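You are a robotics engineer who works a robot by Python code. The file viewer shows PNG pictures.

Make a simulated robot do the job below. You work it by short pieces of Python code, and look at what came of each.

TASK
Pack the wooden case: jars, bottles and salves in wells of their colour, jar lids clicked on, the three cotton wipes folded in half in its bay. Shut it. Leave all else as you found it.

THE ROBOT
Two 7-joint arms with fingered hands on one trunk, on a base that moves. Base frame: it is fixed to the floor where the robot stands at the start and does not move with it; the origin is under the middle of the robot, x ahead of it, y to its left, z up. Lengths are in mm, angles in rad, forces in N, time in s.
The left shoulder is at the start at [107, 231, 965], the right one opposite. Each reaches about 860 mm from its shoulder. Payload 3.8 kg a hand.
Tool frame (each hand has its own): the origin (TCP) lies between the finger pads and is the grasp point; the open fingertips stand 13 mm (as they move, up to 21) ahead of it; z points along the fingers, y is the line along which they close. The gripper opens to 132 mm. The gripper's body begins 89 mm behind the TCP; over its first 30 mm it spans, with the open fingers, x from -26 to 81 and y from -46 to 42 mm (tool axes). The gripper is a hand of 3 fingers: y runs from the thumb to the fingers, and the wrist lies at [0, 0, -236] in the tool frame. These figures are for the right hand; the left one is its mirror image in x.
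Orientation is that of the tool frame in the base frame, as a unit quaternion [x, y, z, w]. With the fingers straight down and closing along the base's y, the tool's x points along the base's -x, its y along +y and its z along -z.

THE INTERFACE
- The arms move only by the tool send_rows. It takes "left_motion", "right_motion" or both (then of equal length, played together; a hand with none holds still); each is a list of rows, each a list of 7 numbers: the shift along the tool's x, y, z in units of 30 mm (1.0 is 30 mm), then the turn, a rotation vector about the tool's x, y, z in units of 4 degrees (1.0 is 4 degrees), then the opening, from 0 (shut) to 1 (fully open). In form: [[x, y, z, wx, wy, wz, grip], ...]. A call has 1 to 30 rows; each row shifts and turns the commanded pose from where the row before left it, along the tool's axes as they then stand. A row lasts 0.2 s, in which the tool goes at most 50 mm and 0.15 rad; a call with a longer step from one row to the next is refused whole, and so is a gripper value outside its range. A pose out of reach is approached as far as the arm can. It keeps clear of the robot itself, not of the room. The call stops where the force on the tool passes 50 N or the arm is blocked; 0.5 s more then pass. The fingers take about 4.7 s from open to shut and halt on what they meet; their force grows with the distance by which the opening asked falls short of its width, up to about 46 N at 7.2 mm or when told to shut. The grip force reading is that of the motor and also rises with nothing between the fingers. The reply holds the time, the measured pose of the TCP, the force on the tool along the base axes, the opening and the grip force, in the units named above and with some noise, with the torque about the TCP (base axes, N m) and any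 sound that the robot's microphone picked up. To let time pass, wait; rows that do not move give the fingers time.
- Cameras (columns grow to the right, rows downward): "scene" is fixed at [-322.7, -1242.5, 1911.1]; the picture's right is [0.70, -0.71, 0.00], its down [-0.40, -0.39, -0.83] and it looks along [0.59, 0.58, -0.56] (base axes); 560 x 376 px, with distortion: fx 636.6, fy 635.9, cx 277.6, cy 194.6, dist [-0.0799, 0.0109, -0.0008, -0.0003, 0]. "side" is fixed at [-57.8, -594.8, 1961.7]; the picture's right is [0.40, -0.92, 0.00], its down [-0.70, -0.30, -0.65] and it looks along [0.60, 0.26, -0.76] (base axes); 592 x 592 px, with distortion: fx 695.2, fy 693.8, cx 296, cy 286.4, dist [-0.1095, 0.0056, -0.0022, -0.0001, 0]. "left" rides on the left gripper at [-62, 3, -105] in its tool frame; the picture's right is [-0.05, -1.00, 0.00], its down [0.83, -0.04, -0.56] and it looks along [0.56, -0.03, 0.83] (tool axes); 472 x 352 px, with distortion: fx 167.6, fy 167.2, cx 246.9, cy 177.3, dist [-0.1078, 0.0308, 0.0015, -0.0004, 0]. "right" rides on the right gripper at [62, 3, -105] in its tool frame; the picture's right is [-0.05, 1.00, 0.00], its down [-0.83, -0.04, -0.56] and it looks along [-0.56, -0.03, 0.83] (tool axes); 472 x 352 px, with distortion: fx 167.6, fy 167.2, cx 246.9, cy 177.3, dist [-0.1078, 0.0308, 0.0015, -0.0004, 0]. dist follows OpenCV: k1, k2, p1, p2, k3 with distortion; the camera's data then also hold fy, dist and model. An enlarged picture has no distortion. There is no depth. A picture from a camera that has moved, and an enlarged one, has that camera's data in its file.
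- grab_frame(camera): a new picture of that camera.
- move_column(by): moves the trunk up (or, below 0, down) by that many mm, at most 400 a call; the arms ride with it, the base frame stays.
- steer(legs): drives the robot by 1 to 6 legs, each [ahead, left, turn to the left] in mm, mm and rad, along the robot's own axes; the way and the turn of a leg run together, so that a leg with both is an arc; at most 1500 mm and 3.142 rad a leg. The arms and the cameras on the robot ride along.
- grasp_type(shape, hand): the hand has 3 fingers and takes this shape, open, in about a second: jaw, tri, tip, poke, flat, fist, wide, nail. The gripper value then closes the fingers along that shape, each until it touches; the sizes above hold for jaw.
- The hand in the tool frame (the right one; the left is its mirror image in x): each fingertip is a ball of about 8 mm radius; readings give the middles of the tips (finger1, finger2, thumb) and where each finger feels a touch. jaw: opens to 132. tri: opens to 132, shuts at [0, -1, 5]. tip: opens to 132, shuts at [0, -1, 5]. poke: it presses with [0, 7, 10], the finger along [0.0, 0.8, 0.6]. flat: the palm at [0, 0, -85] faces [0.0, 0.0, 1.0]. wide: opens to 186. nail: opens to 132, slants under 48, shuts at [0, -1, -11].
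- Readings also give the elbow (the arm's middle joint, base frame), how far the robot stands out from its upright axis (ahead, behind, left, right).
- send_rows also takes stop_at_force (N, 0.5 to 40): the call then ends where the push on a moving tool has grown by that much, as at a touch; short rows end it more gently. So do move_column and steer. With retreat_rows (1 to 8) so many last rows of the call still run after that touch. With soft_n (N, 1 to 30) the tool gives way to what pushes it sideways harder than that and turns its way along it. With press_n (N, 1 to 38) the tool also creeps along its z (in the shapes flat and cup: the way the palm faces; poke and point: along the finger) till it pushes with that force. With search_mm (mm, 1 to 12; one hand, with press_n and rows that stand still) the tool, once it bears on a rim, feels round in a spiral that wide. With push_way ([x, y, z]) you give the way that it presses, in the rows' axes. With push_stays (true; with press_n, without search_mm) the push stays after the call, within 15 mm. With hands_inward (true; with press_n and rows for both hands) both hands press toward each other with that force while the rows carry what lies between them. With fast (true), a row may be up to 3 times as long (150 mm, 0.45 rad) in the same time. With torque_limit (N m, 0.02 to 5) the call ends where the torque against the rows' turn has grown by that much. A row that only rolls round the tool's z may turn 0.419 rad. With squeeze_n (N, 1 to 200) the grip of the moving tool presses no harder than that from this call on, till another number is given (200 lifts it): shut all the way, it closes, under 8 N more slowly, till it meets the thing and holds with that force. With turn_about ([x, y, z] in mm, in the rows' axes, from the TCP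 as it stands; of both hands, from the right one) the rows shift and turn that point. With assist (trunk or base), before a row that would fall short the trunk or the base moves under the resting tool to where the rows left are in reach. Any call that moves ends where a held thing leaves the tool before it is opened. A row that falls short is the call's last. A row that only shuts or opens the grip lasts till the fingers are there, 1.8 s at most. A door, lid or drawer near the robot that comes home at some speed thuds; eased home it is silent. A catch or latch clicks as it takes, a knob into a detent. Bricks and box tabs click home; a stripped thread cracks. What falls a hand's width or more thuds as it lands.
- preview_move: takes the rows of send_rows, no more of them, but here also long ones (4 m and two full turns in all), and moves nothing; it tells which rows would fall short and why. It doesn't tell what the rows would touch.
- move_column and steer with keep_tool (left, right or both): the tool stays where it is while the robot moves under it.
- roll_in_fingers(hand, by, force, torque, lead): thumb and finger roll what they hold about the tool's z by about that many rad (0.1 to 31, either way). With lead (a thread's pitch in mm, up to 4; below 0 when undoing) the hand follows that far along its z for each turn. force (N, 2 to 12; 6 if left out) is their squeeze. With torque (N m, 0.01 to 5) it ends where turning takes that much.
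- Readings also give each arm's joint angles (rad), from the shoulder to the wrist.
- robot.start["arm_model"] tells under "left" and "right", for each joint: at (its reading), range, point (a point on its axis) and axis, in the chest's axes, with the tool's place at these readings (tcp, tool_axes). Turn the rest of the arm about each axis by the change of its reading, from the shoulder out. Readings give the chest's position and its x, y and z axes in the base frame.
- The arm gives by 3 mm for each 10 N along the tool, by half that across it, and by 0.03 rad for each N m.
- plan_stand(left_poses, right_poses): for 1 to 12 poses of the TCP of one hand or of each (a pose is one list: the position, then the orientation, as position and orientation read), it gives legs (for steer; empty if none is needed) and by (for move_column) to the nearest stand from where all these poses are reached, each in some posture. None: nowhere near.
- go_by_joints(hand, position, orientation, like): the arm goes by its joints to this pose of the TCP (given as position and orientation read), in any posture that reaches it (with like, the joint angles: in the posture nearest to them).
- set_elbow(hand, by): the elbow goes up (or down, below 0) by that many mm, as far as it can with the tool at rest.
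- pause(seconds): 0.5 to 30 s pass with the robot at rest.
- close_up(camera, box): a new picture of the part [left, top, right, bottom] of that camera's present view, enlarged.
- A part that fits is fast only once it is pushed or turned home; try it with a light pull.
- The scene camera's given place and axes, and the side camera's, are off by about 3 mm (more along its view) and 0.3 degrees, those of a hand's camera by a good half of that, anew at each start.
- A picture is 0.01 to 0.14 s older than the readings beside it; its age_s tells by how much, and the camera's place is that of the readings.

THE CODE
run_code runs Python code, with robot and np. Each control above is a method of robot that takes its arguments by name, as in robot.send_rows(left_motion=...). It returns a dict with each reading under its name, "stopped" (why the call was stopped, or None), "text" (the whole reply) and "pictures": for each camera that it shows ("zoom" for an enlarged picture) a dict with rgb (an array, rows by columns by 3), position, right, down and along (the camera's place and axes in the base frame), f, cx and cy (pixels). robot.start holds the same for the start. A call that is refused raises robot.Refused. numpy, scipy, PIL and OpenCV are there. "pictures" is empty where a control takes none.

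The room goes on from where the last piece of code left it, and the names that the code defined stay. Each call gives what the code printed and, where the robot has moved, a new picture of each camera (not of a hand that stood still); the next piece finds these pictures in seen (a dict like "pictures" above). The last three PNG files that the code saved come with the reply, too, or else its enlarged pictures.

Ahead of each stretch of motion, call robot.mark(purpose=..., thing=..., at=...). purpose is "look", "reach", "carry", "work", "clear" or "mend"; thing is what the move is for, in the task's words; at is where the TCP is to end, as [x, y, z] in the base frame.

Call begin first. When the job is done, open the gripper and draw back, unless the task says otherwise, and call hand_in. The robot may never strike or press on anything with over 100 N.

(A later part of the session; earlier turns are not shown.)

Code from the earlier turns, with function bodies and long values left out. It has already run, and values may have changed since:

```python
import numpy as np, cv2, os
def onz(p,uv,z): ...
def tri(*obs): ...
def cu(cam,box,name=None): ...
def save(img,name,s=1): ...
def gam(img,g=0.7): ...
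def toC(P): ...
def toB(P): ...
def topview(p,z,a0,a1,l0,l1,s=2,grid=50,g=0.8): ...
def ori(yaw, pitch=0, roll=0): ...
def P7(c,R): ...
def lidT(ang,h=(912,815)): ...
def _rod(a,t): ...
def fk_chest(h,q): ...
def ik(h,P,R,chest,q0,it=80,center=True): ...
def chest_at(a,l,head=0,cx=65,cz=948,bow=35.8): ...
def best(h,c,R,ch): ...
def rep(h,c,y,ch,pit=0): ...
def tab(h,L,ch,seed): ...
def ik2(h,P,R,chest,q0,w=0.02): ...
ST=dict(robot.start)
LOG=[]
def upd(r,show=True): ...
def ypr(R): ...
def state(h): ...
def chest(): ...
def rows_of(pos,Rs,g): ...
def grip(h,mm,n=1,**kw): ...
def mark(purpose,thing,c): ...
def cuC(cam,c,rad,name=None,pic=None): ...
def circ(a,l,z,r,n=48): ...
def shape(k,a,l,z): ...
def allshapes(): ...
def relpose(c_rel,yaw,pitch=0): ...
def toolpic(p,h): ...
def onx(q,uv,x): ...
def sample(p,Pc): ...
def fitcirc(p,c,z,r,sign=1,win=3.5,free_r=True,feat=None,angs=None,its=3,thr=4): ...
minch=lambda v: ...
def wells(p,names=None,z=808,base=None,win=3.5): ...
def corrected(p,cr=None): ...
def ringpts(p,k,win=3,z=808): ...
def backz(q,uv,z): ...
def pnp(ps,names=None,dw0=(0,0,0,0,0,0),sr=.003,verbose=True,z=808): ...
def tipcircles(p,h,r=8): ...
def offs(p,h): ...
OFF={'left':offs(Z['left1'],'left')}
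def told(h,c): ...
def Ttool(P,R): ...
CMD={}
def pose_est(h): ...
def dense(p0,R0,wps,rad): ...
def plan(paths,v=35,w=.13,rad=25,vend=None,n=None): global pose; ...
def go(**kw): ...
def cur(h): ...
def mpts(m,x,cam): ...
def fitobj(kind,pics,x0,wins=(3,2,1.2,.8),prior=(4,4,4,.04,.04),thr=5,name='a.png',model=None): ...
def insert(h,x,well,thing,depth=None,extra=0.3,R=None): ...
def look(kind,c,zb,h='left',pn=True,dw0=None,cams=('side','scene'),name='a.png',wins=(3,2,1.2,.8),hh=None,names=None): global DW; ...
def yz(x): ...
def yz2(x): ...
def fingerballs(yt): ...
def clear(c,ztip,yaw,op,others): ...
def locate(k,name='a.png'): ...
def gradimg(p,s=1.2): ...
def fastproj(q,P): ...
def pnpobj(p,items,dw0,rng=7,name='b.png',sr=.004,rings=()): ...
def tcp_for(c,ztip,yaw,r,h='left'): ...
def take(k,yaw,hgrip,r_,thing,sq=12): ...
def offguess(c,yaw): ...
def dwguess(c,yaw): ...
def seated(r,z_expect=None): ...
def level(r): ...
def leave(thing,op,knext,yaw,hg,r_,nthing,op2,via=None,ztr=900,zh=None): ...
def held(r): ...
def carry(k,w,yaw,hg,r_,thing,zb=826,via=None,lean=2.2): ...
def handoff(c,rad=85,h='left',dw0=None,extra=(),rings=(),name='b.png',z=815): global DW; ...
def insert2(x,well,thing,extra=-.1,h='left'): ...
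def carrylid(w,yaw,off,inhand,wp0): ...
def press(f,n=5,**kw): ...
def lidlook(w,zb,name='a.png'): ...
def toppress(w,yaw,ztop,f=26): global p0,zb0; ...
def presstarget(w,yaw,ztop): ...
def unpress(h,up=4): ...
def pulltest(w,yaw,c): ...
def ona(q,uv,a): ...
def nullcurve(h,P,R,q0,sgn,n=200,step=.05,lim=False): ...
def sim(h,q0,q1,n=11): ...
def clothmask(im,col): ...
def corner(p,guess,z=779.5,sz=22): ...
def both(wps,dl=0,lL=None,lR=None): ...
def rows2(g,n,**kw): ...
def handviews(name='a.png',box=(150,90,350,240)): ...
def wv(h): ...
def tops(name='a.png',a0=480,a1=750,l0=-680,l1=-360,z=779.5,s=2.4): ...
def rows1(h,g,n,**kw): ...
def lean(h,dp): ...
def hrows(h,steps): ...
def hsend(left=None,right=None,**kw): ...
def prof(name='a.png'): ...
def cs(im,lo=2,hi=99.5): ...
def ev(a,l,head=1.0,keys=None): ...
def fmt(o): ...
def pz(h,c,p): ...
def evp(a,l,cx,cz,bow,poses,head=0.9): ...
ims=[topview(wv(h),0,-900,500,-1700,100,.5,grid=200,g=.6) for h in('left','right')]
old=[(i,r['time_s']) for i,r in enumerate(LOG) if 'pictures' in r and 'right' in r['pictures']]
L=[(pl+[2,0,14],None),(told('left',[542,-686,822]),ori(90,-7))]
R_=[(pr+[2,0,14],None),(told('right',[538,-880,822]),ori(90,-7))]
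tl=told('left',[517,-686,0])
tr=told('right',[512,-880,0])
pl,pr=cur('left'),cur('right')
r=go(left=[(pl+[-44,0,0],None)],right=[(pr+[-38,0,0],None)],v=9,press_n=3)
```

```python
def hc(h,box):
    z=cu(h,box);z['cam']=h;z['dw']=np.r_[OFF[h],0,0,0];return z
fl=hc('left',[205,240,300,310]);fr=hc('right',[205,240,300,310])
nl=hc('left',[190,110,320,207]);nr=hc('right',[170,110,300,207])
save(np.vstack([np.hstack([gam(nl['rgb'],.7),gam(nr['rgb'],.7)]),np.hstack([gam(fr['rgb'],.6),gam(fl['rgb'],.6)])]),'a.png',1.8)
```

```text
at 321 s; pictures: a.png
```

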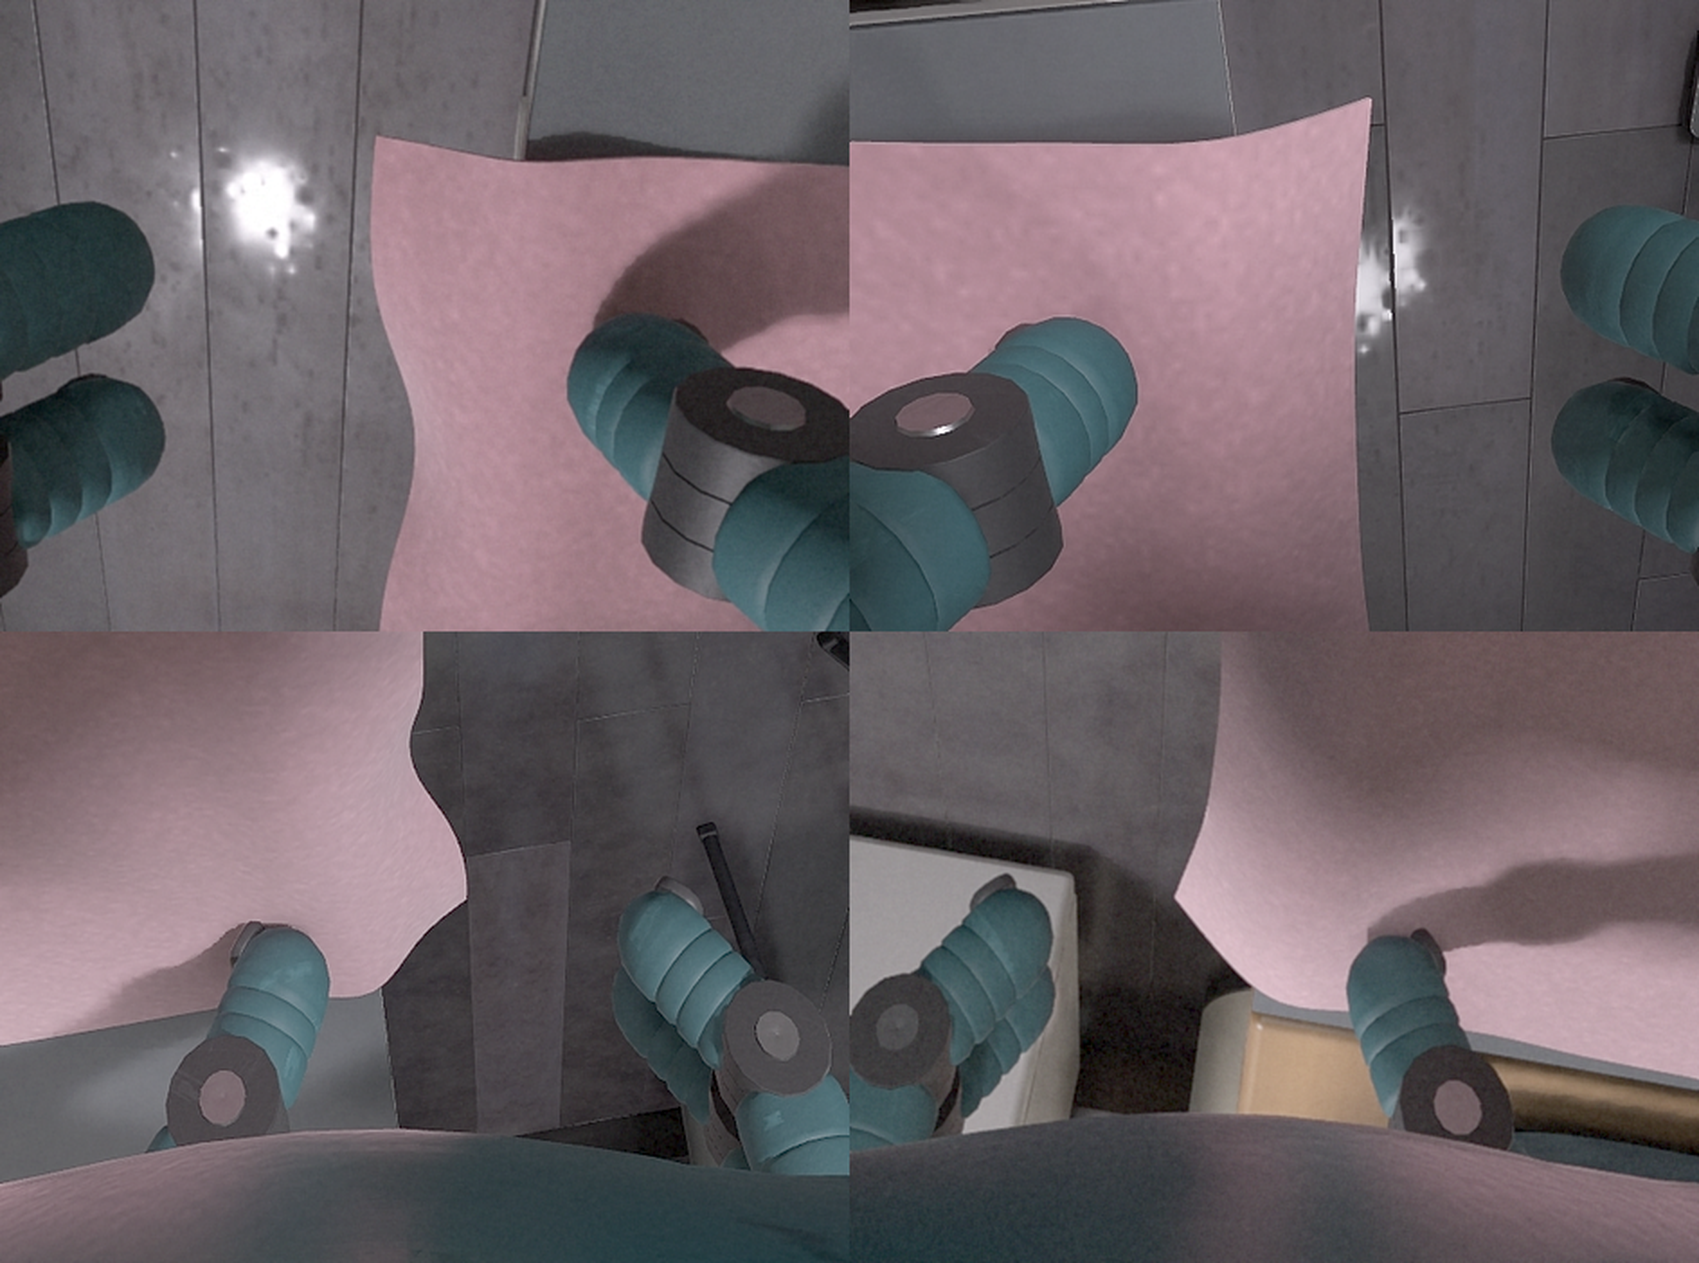

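```python
s=1.8;W0=472*s;H0=351*s
X,e=tri((corrected(nl),np.array([377,136])/s),(corrected(fr),np.array([466,902-H0])/s));print('left corner',toC(X),e)
X,e=tri((corrected(nr),np.array([1371-W0,98])/s),(corrected(fl),np.array([1175-W0,897-H0])/s));print('right corner',toC(X),e)
X,e=tri((corrected(nl),np.array([414,450])/s),(corrected(fr),np.array([411,745-H0])/s));print('left dip',toC(X),e)
X,e=tri((corrected(nl),np.array([373,230])/s),(corrected(fr),np.array([464,860-H0])/s));print('left',toC(X),e)
X,e=tri((corrected(nr),np.array([1356-W0,400])/s),(corrected(fl),np.array([1213-W0,790-H0])/s));print('right in',toC(X),e)
print('table edge',toC(onz(corrected(nl),np.array([514,150])/s,778)),toC(onz(corrected(nr),np.array([1236-W0,130])/s,779)))
```

```text
left corner [ 466.5 -666.8  769.9] [2.2 2.2]
right corner [ 469.1 -902.8  766.7] [1.7 1.7]
left dip [ 475.  -717.1  766.6] [2.2 2.2]
left [ 466.5 -680.2  768.7] [2.3 2.3]
right in [ 474.2 -859.   769. ] [2.3 2.3]
table edge [ 486.2 -664.3  778. ] [ 485.  -903.9  779. ]
at 321 s; pictures: none, as the robot has not moved
```

```python
CMD.clear()
mark('reach','pink cotton wipe',[499,-783,777])
wps=[(474,809,-4),(474,791,20),(479,777,35),(497,777,35)]
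L,R_=both(wps,lL=-685,lR=-882)
go(left=L,right=R_,v=[9,12,12,7],rad=6,preview=True)
```

```text
11 rows; every row is in reach
left fingertips at the last pose, as now bent (base frame): [[320.0, -759.0, 755.0], [315.0, -783.0, 755.0], [370.0, -783.0, 794.0]]
right fingertips at the last pose, as now bent (base frame): [[270.0, -974.0, 755.0], [275.0, -951.0, 755.0], [326.0, -975.0, 794.0]]
at 321 s; pictures: scene, side
```

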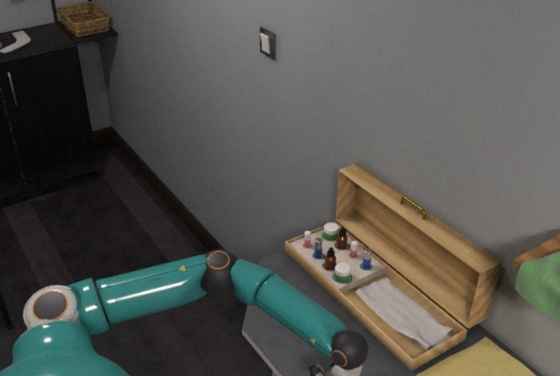

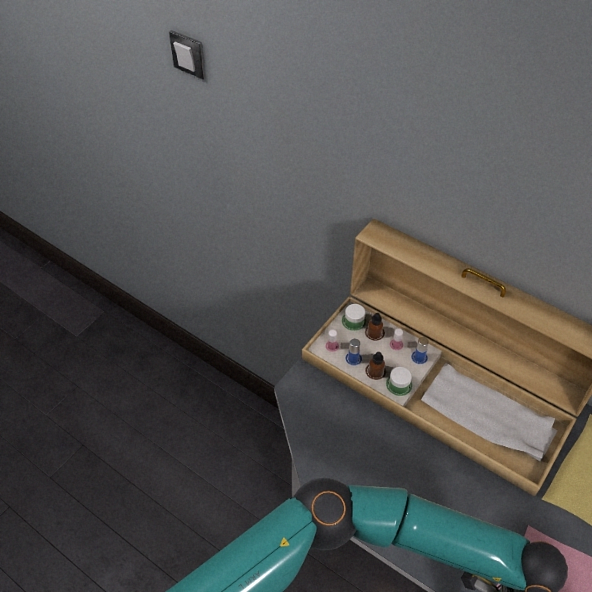

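```python
r=go(left=L,right=R_,v=[9,12,12,7],w=.11,rad=6)
def four(name='a.png'):
    global fl,fr,nl,nr
    fl=hc('left',[205,240,300,310]);fr=hc('right',[205,240,300,310])
    nl=hc('left',[180,110,310,207]);nr=hc('right',[180,110,310,207])
    save(np.vstack([np.hstack([gam(nl['rgb'],.7),gam(nr['rgb'],.7)]),np.hstack([gam(fr['rgb'],.6),gam(fl['rgb'],.6)])]),name,1.8)
four()
```

```text
t 324.0 stopped: None
   | left joints allow a turn about the tool's z of: [5.061, -1.745]
   | right joints allow a turn about the tool's z of: [4.887, -1.222]
  left [ 501.5 -683.3  778.3] ypr [89.7 34.8 -0.6] F [-0.3 -0.1  0.4] w 50.2 gf 0.1 marg 0.60 q [2.37, 0.32, -1.84, 1.68, -1.98, 1.22, 2.02] el [ 379.1 -421.6 1118.1]
  right [ 499.6 -880.   777.8] ypr [90.1 34.7  0.3] F [-0.  -0.8 -1.3] w 49.6 gf 0.1 marg 0.20 q [1.59, 1.72, -1.36, 2.32, 0.83, -0.96, -1.8] el [  198.4 -1103.4  1084.1]
at 324 s; pictures: scene, right, left, side, a.png
```

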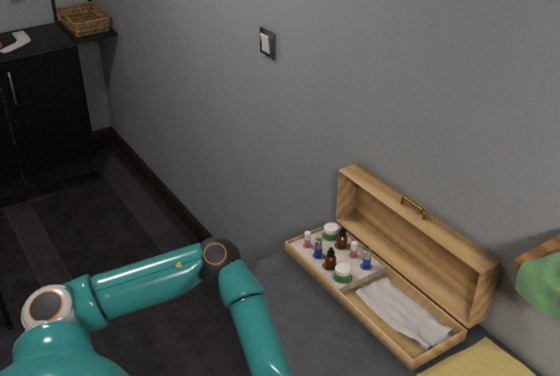

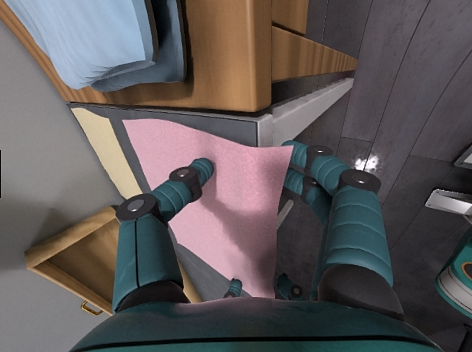

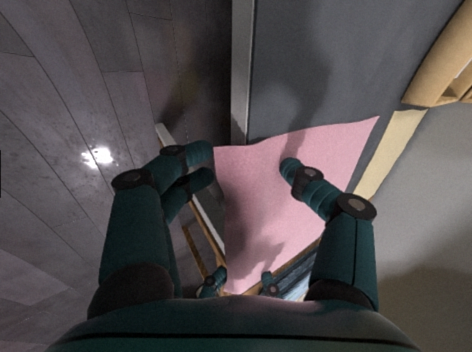

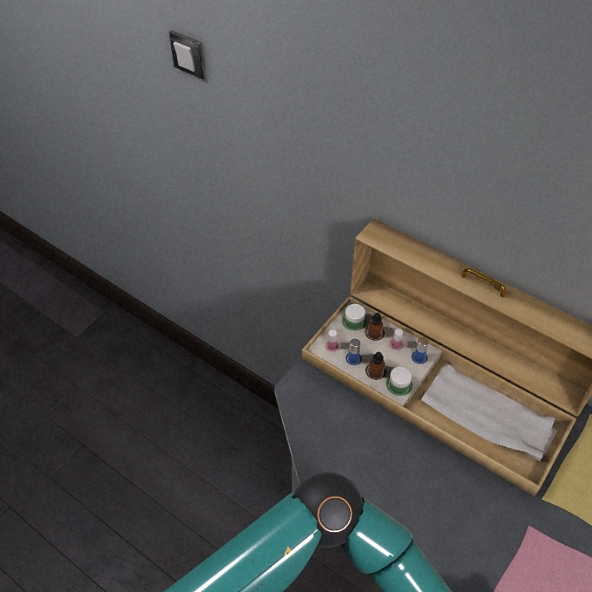

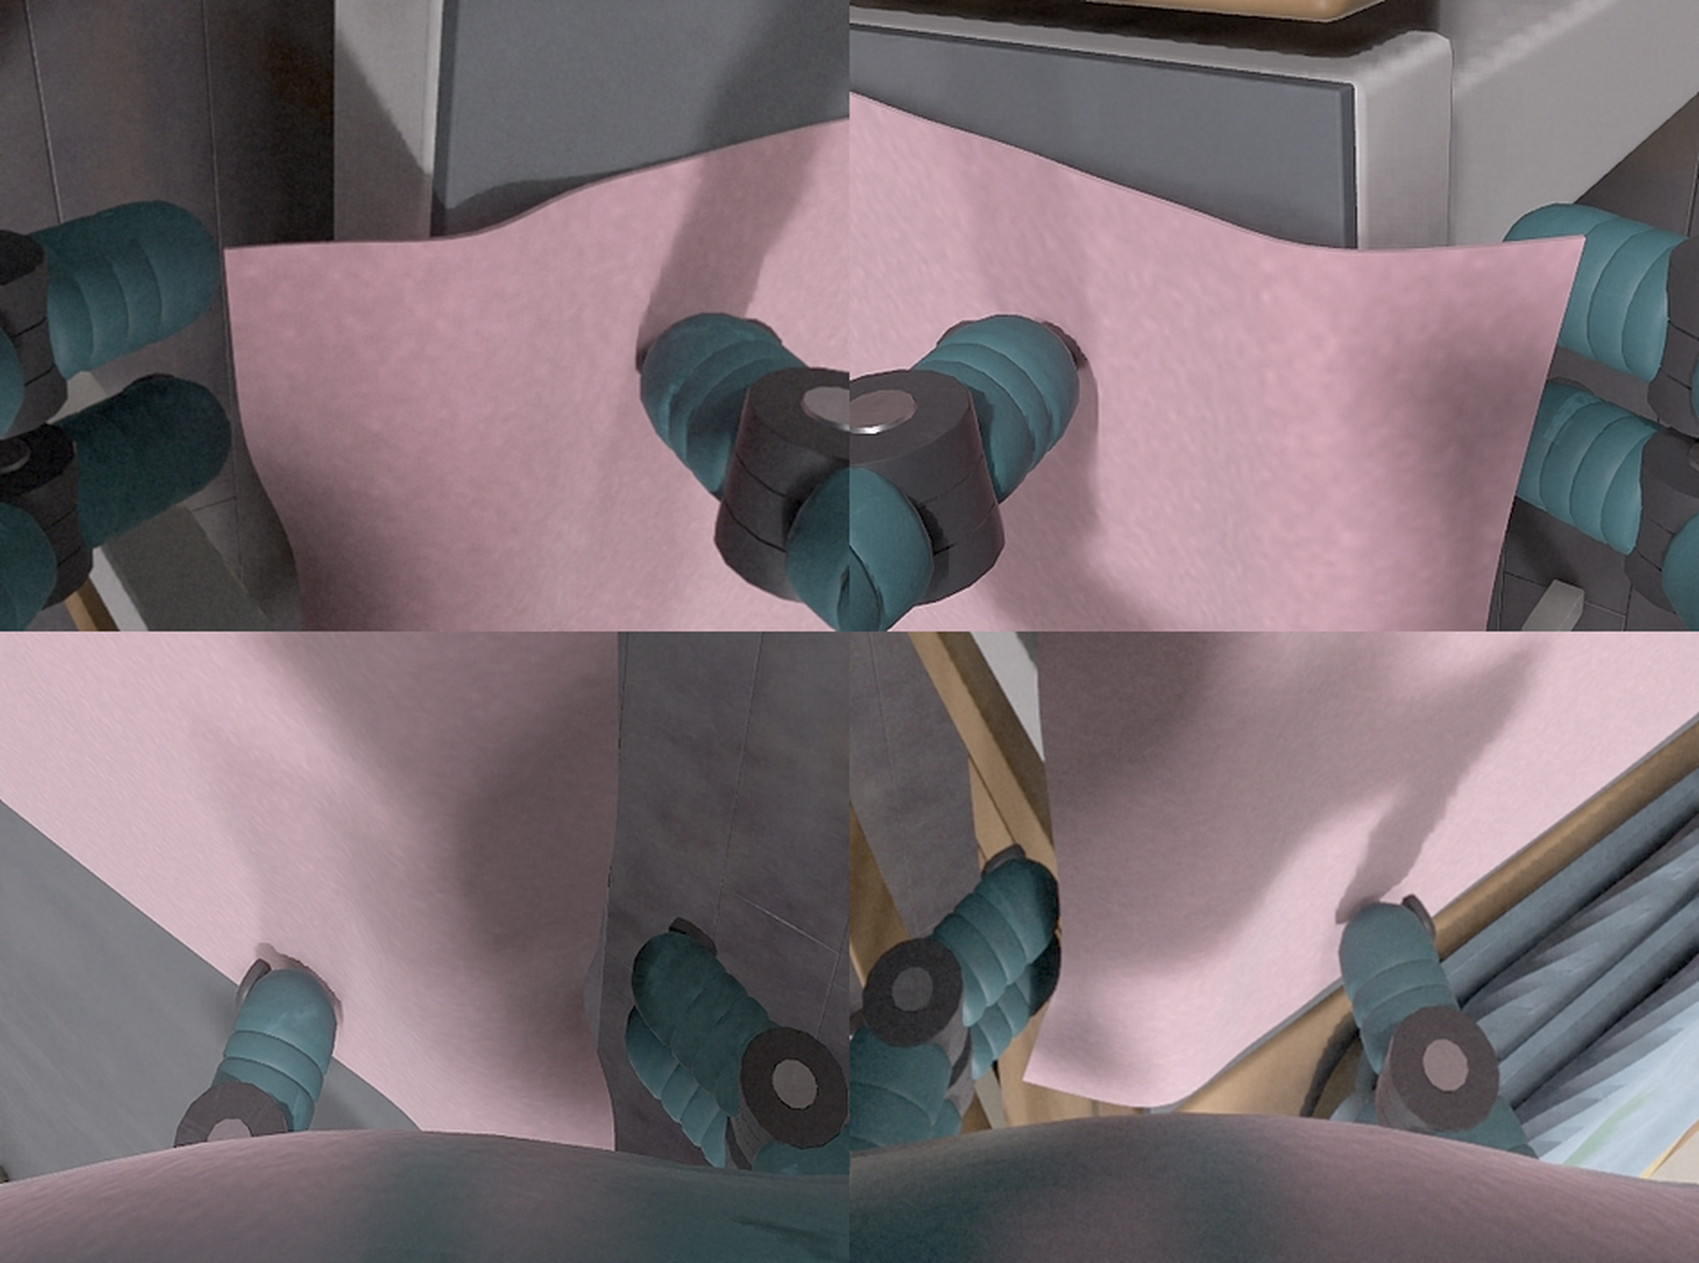

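```python
wps=[(500.5,779,35),(499.5,807,35)]
L,R_=both(wps,lL=-685,lR=-882)
r=go(left=L,right=R_,v=[5,8],rad=2)
four()
```

```text
t 325.7 stopped: None
   | left joints allow a turn about the tool's z of: [5.061, -1.745]
   | right joints allow a turn about the tool's z of: [4.887, -1.047]
  left [ 505.  -683.   808.2] ypr [89.8 35.1 -0.2] F [ 0.5 -0.6 -0.4] w 49.3 gf 0.1 marg 0.55 q [2.41, 0.35, -1.8, 1.68, -1.93, 1.24, 1.97] el [ 376.7 -414.8 1135.2]
  right [ 502.5 -880.2  808.1] ypr [90.1 35.2 -0.1] F [ 0.1 -1.  -1.6] w 49.6 gf 0.2 marg 0.18 q [1.65, 1.75, -1.32, 2.33, 0.93, -1.0, -1.86] el [  191.3 -1103.9  1095.1]
at 326 s; pictures: scene, right, left, side, a.png
```

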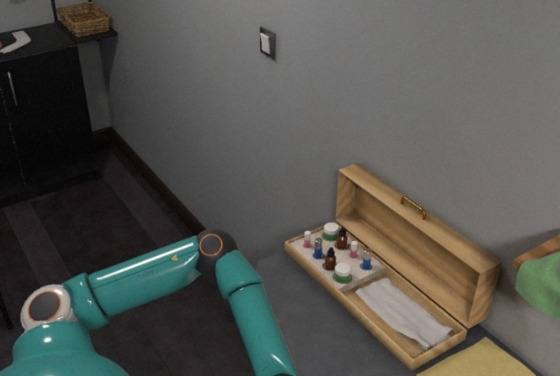

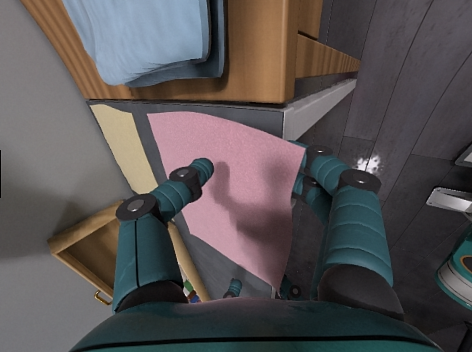

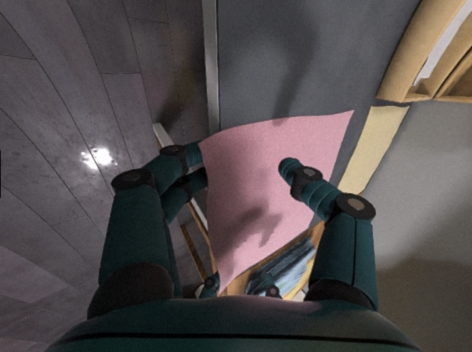

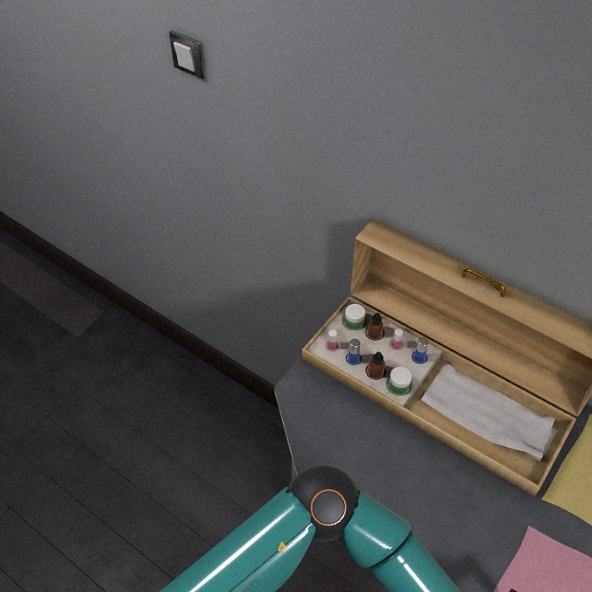

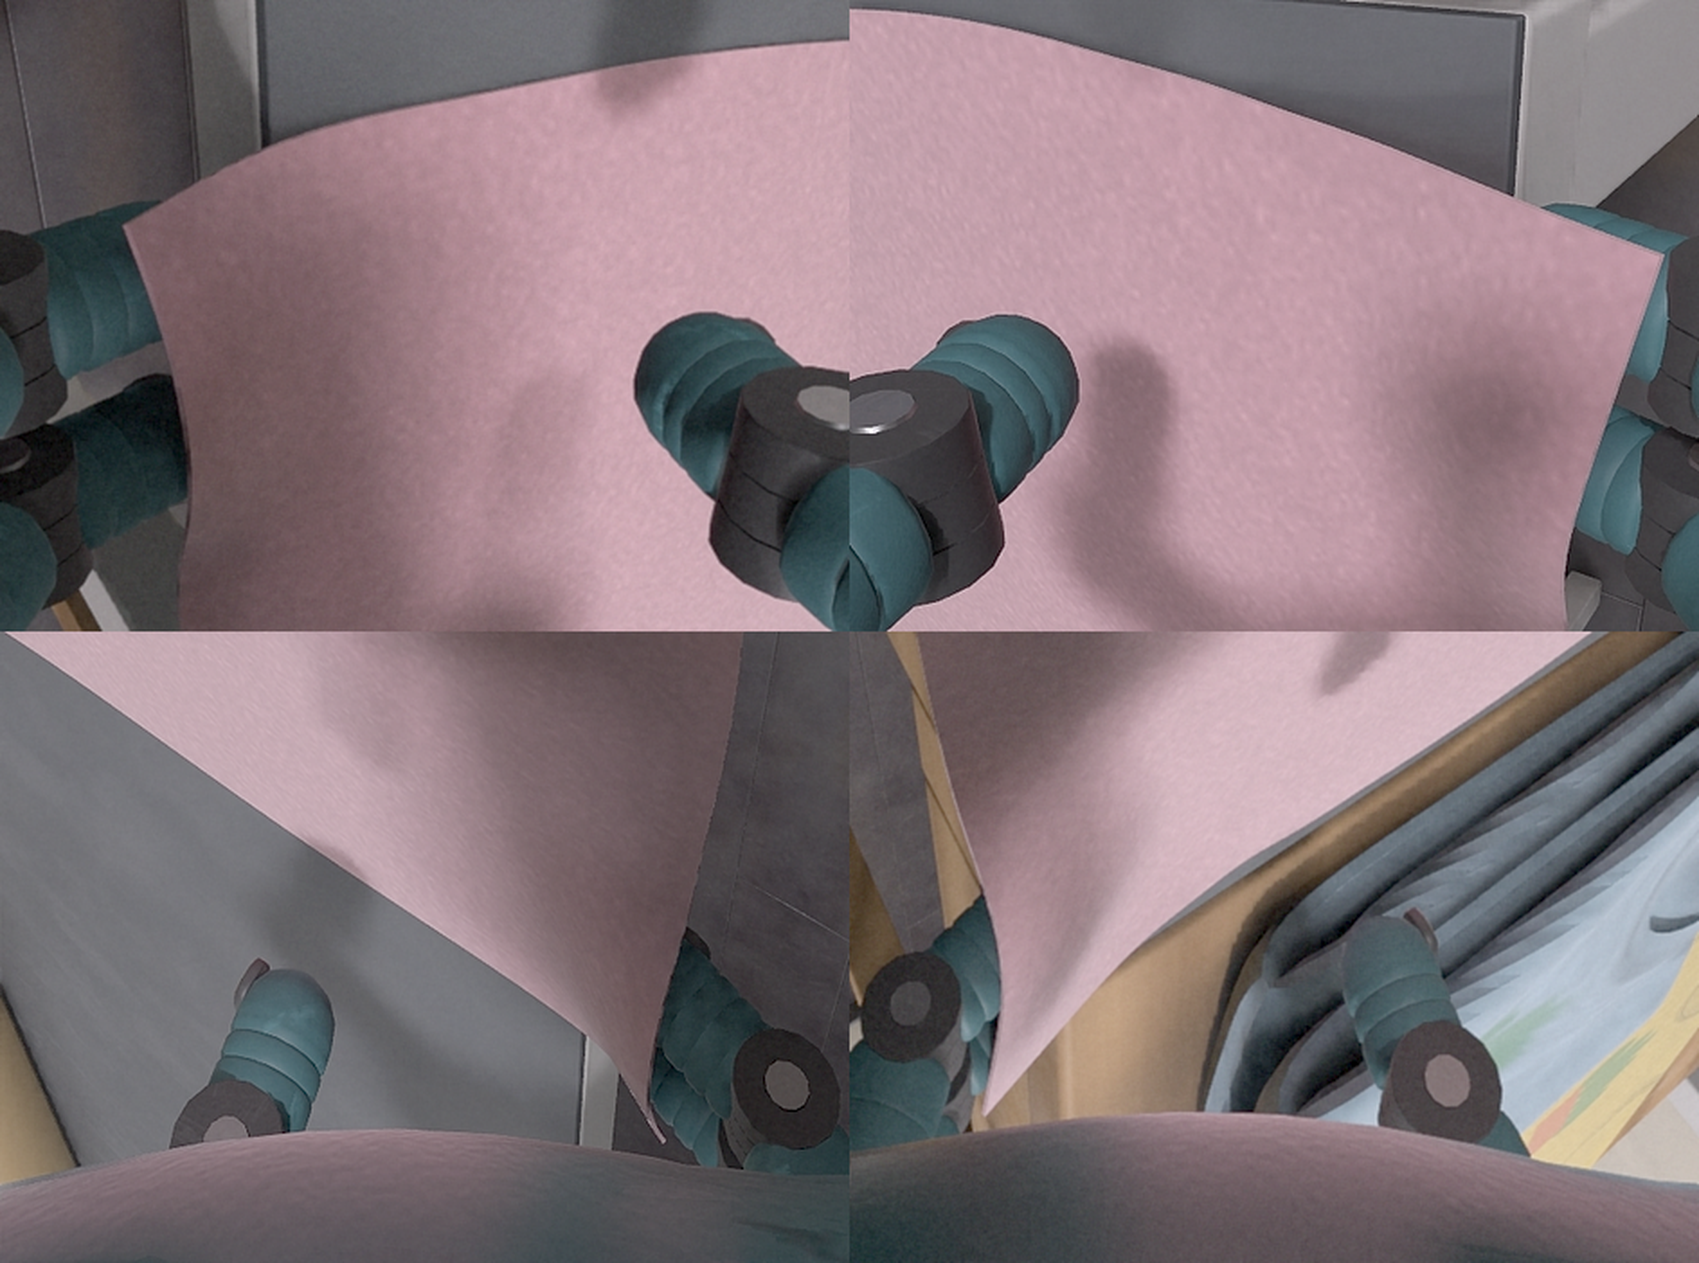

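```python
mark('work','pink cotton wipe',[479,-783,797])
st=[(-2.05,0,-1.43+(0.8 if i<4 else 0),0,max(0,45-5*i)) for i in range(10)]+[(0,0,0,0,0)]
r=hsend(left=st,right=st,squeeze_n=12)
print(ST['left_fingertips'],ST['right_fingertips'])
four()
```

```text
t 328.4 stopped: None
   | left joints allow a turn about the tool's z of: [5.061, -1.571]
   | right joints allow a turn about the tool's z of: [4.887, -1.222]
  left [ 484.4 -683.2  796.9] ypr [89.8 35.1 -0.2] F [ 0.5 -0.6 -0.6] w 0.0 gf 0.0 marg 0.54 q [2.43, 0.33, -1.82, 1.74, -1.94, 1.25, 2.05] el [ 375.1 -422.5 1135.2]
  right [ 482.  -880.5  797. ] ypr [90.1 35.1 -0.1] F [ 0.1 -0.7 -1.6] w 0.0 gf 1.0 marg 0.12 q [1.61, 1.78, -1.33, 2.4, 0.86, -0.99, -1.79] el [  181.9 -1106.9  1095.1]
[[-11.7, 6.6, 5.4], [11.9, 5.9, 6.7], [0.4, -7.8, 3.7]] [[11.9, 7.1, 6.8], [-11.9, 7.2, 6.4], [0.4, -8.0, 4.6]]
at 329 s; pictures: scene, right, left, side, a.png
```

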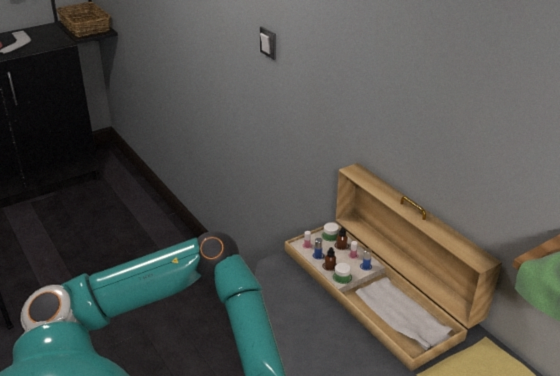

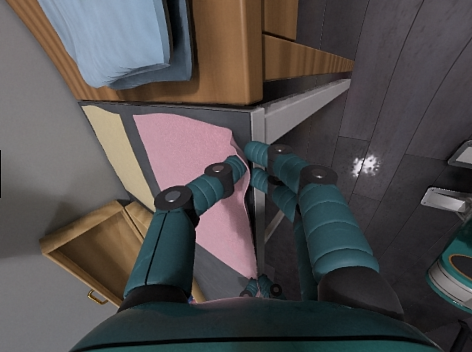

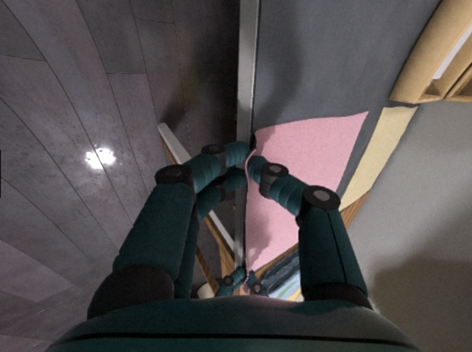

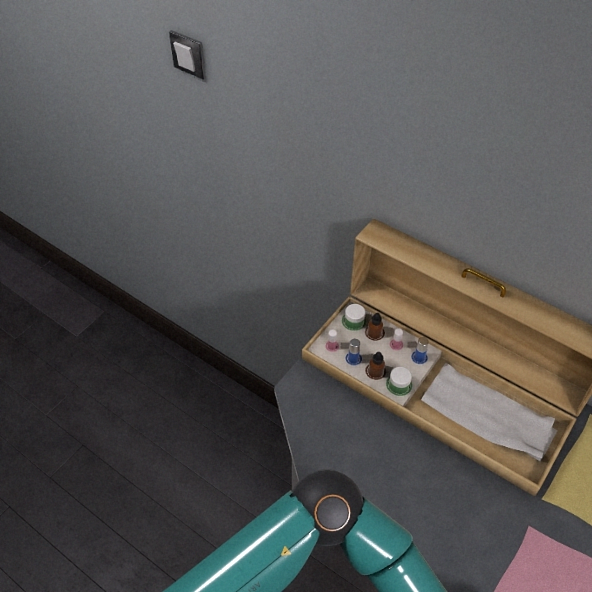

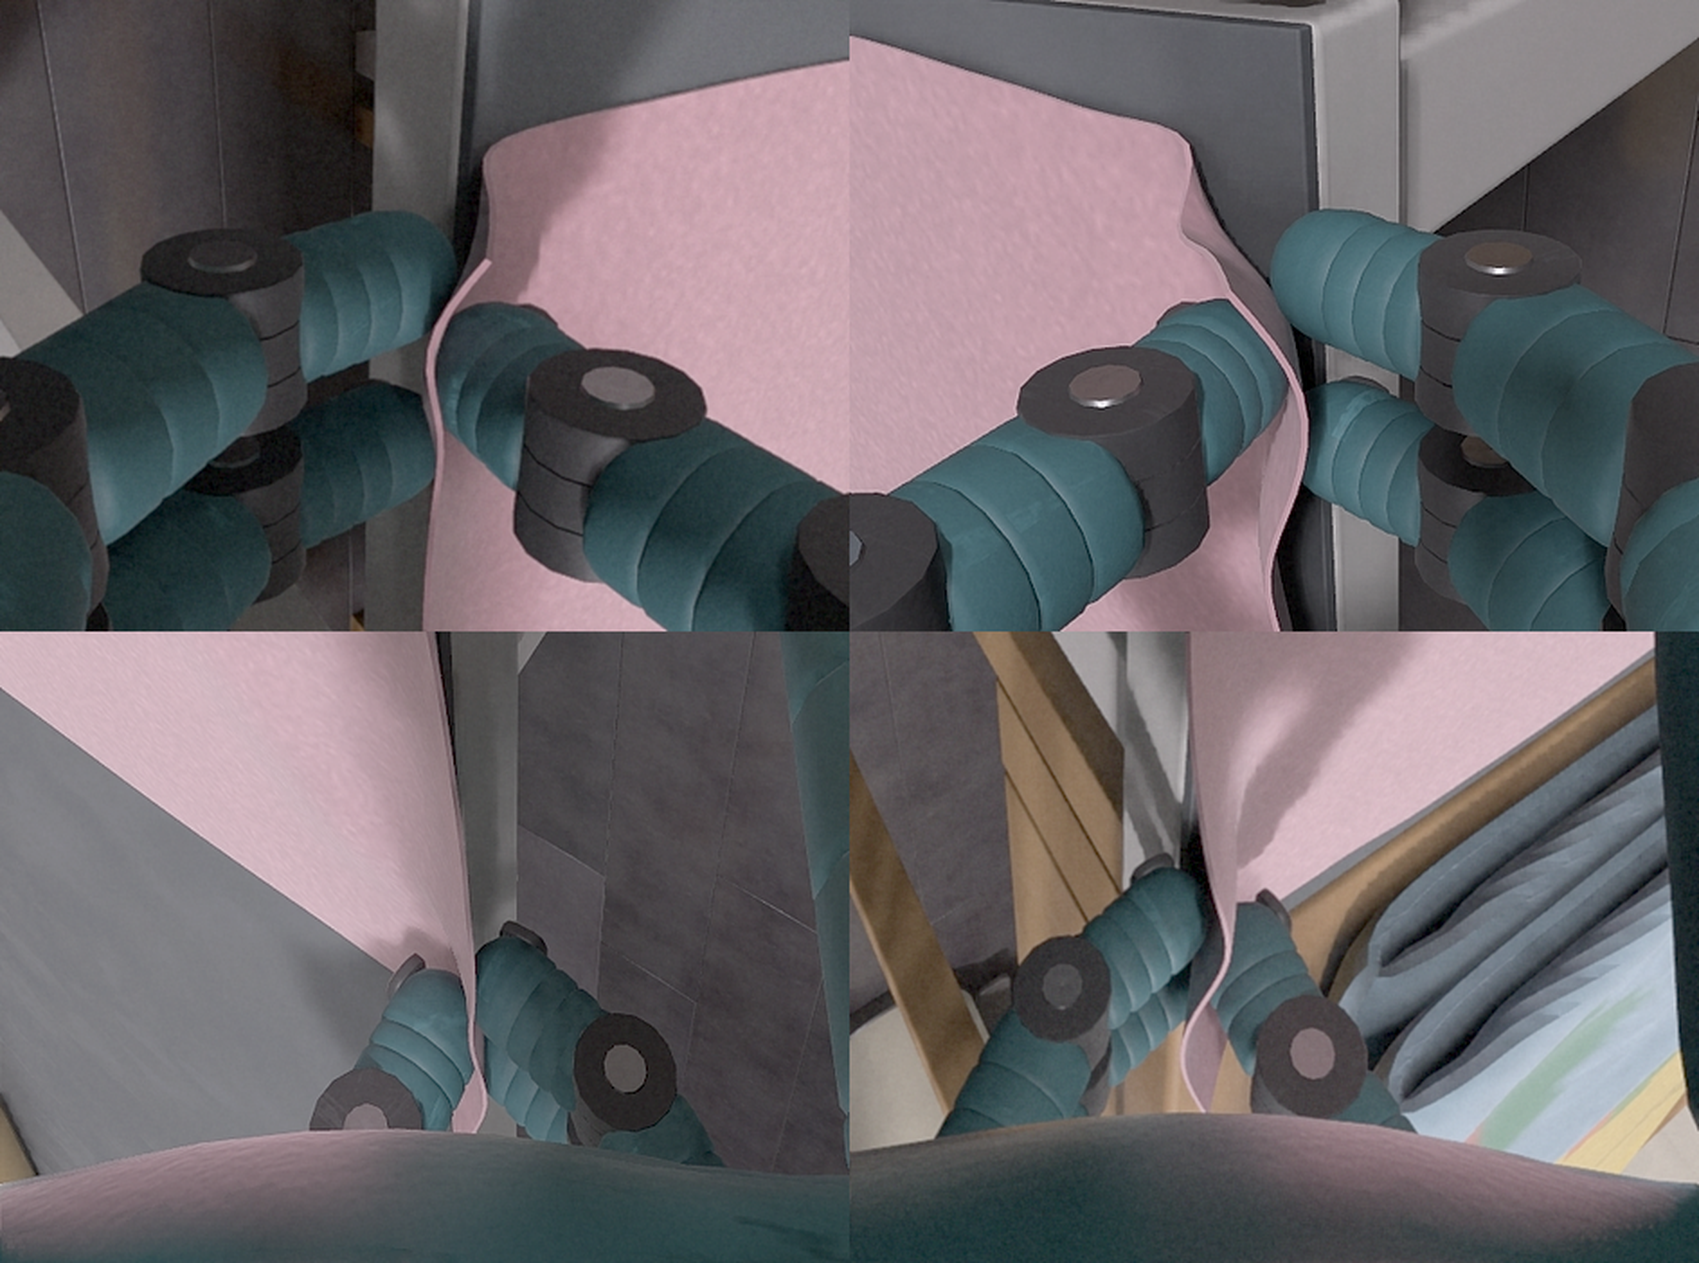

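```python
r=grip(['left','right'],0,2,squeeze_n=12)
print(ST['left_fingertips'],ST['right_fingertips'])
four()
```

```text
t 329.9 stopped: None
   | left joints allow a turn about the tool's z of: [5.061, -1.571]
   | right joints allow a turn about the tool's z of: [4.887, -1.222]
  left [ 484.6 -683.2  797.2] ypr [89.9 35.1 -0.1] F [ 0.7 -1.5  0.2] w 0.0 gf 11.8 marg 0.54 q [2.43, 0.33, -1.82, 1.74, -1.95, 1.25, 2.05] el [ 375.1 -422.5 1135.2]
  right [ 482.2 -880.2  797.4] ypr [90.2 35.2  0.1] F [ 0.6 -0.4 -0.4] w 0.0 gf 12.3 marg 0.12 q [1.61, 1.78, -1.33, 2.4, 0.86, -0.99, -1.79] el [  181.9 -1106.9  1095.1]
[[-11.7, 2.6, 6.6], [12.4, 3.3, 6.3], [-0.2, -7.3, 4.3]] [[12.3, 4.1, 6.0], [-12.0, 6.0, 5.4], [-0.4, -7.2, 4.7]]
at 330 s; pictures: scene, side, a.png
```

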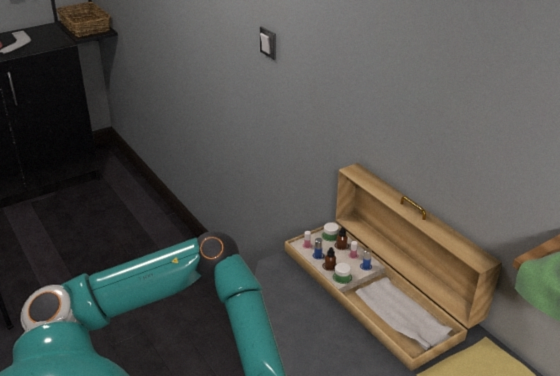

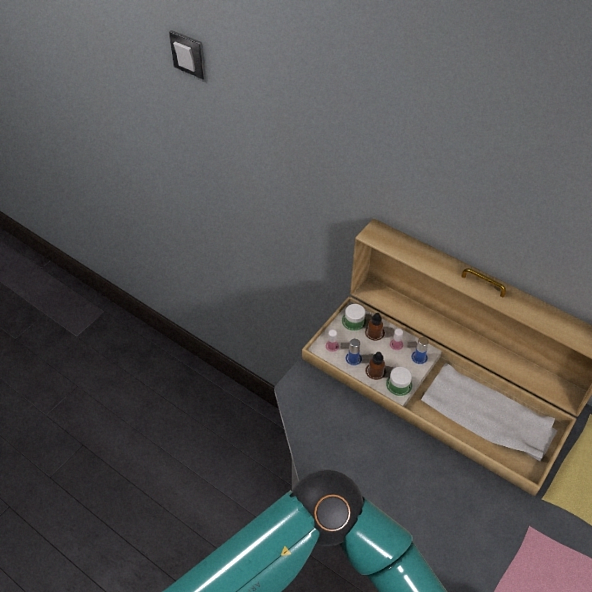

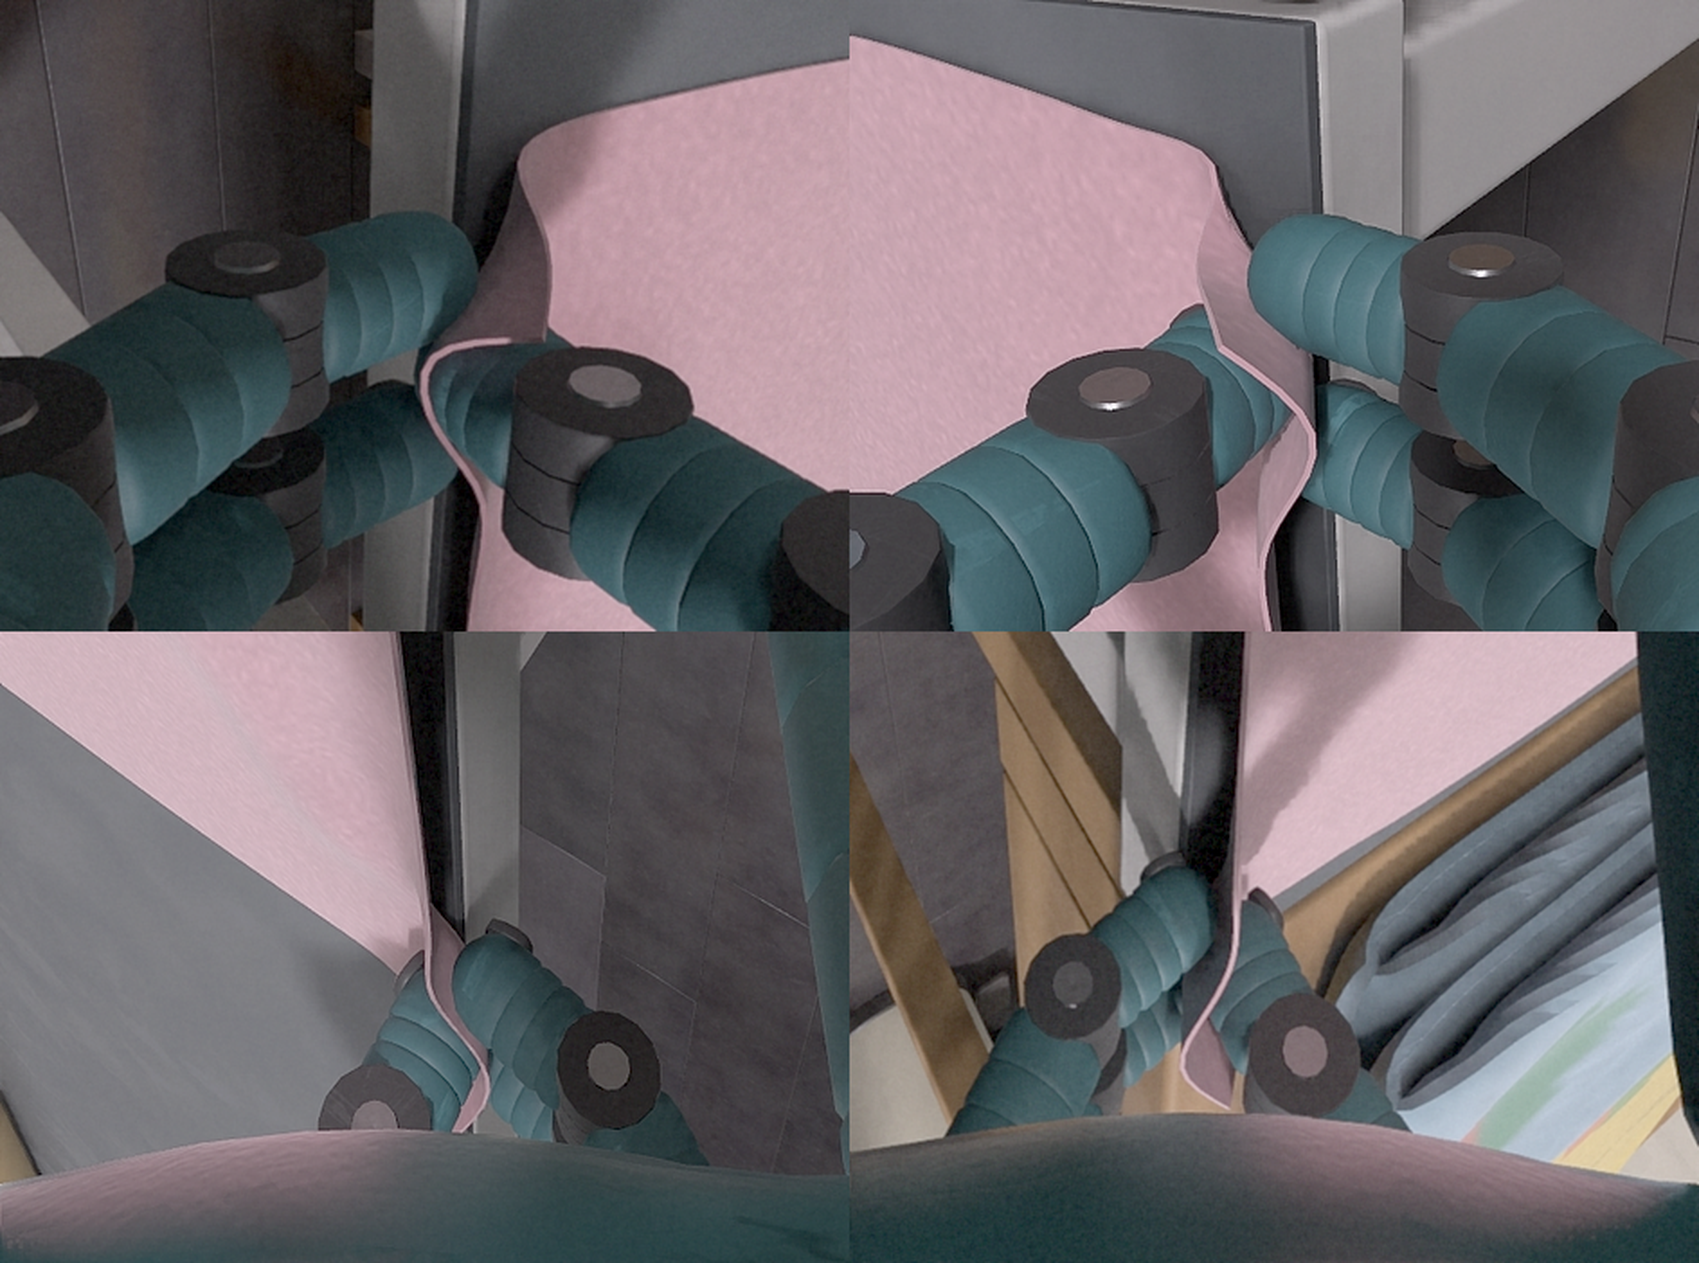

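```python
qL0=np.array([2.17,0.74,-1.62,1.15,-1.32,1.41,0.83]);qR0=np.array([2.06,0.78,-1.41,1.22,1.66,-1.51,-2.25]);qL,qR=qL0,qR0
for a,l in[(215,-540),(225,-540),(225,-560)]:
    print(a,l)
    for nm,pp in[('end',((872,-398,812,3),(872,-594,812,3))),('yel',((757,-686,800,-7),(757,-890,800,-7))),('top',((878,-398,1040,30),(878,-594,1040,30)))]:
        print('  ',nm,[(o[1],o[2],o[3][3]) for o in evp(a,l,46.5,1041,29.7,pp)])
CMD.clear()
L=[(told('left',[492,-686,840]),ori(90,33)),(told('left',[560,-686,1030]),ori(90,25)),(told('left',[560,-432,1048]),ori(90,25))]
R_=[(told('right',[492,-881,840]),ori(90,33)),(told('right',[560,-881,1030]),ori(90,25)),(told('right',[560,-627,1048]),ori(90,25))]
go(left=L,right=R_,v=[14,26,26],rad=50,preview=True)
```

```text
215 -540
   end [(0.0, 0.65, 1.08), (0.0, 0.55, 0.98)]
   yel [(0.0, 0.43, 0.53), (0.0, 0.39, 1.53)]
   top [(0.0, 0.47, 1.45), (0.0, 0.51, 1.37)]
225 -540
   end [(0.0, 0.65, 1.15), (0.0, 0.53, 1.05)]
   yel [(0.0, 0.48, 0.66), (0.0, 0.42, 1.58)]
   top [(0.0, 0.51, 1.5), (0.0, 0.49, 1.41)]
225 -560
   end [(0.0, 0.65, 1.17), (0.0, 0.54, 1.0)]
   yel [(0.0, 0.54, 0.81), (0.0, 0.47, 1.61)]
   top [(0.0, 0.51, 1.52), (0.0, 0.46, 1.37)]
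23 rows; every row is in reach
left fingertips at the last pose, as now bent (base frame): [[461.0, -531.0, 1044.0], [456.0, -555.0, 1044.0], [467.0, -545.0, 1049.0]]
right fingertips at the last pose, as now bent (base frame): [[411.0, -745.0, 1042.0], [415.0, -721.0, 1041.0], [423.0, -735.0, 1047.0]]
at 330 s; pictures: scene, side
```

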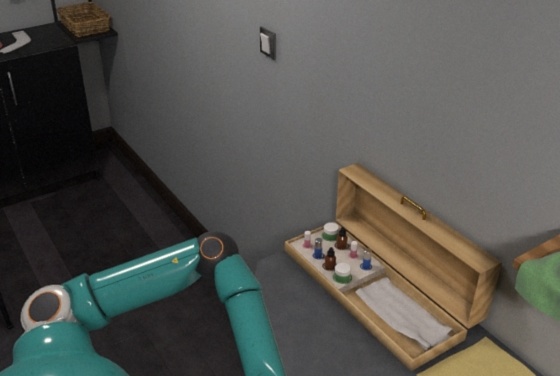

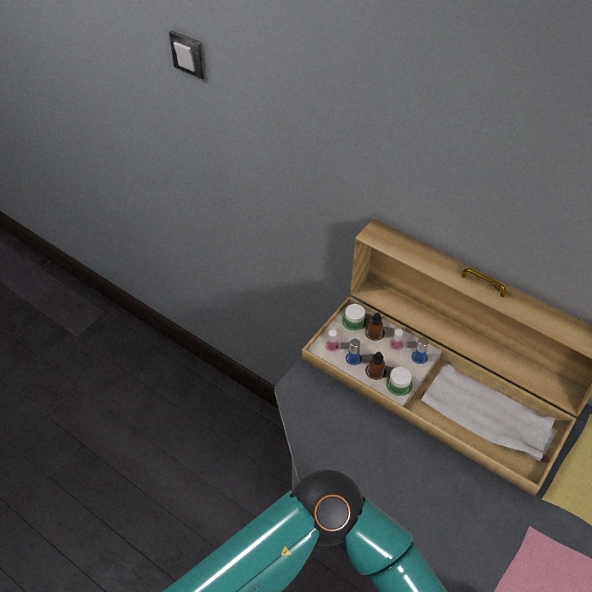

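```python
mark('carry','pink cotton wipe',[800,-495,1048])
L=[(told('left',[492,-686,840]),ori(90,33)),(told('left',[560,-686,1030]),ori(90,25)),(told('left',[560,-417,1048]),ori(90,25))]
R_=[(told('right',[492,-881,840]),ori(90,33)),(told('right',[560,-881,1030]),ori(90,25)),(told('right',[560,-612,1048]),ori(90,25))]
r=go(left=L,right=R_,v=[14,24,24],rad=50)
zs=cuC('scene',[570,-520,940],180);save(gam(zs['rgb'],.7),'a.png',1.6)
handviews('c.png',(150,60,350,290))
```

```text
t 335.3 stopped: None
   | left joints allow a turn about the tool's z of: [4.014, -1.92]
   | right joints allow a turn about the tool's z of: [4.887, -1.047]
  left [ 566.  -415.  1049.9] ypr [89.7 24.6  0. ] F [-0.1 -0.4 -0.7] w 0.0 gf 12.3 marg 0.40 q [2.56, 1.18, -1.53, 1.7, -1.43, 1.5, 1.04] el [ 302.9 -172.  1209. ]
  right [ 565.3 -609.7 1049.2] ypr [90.  24.7 -0.1] F [ 0. -1. -1.] w 0.0 gf 11.8 marg 0.29 q [2.39, 0.86, -1.2, 1.56, 1.52, -1.72, -1.91] el [ 369.  -876.6 1172.9]
at 336 s; pictures: scene, right, left, side, a.png, c.png
```

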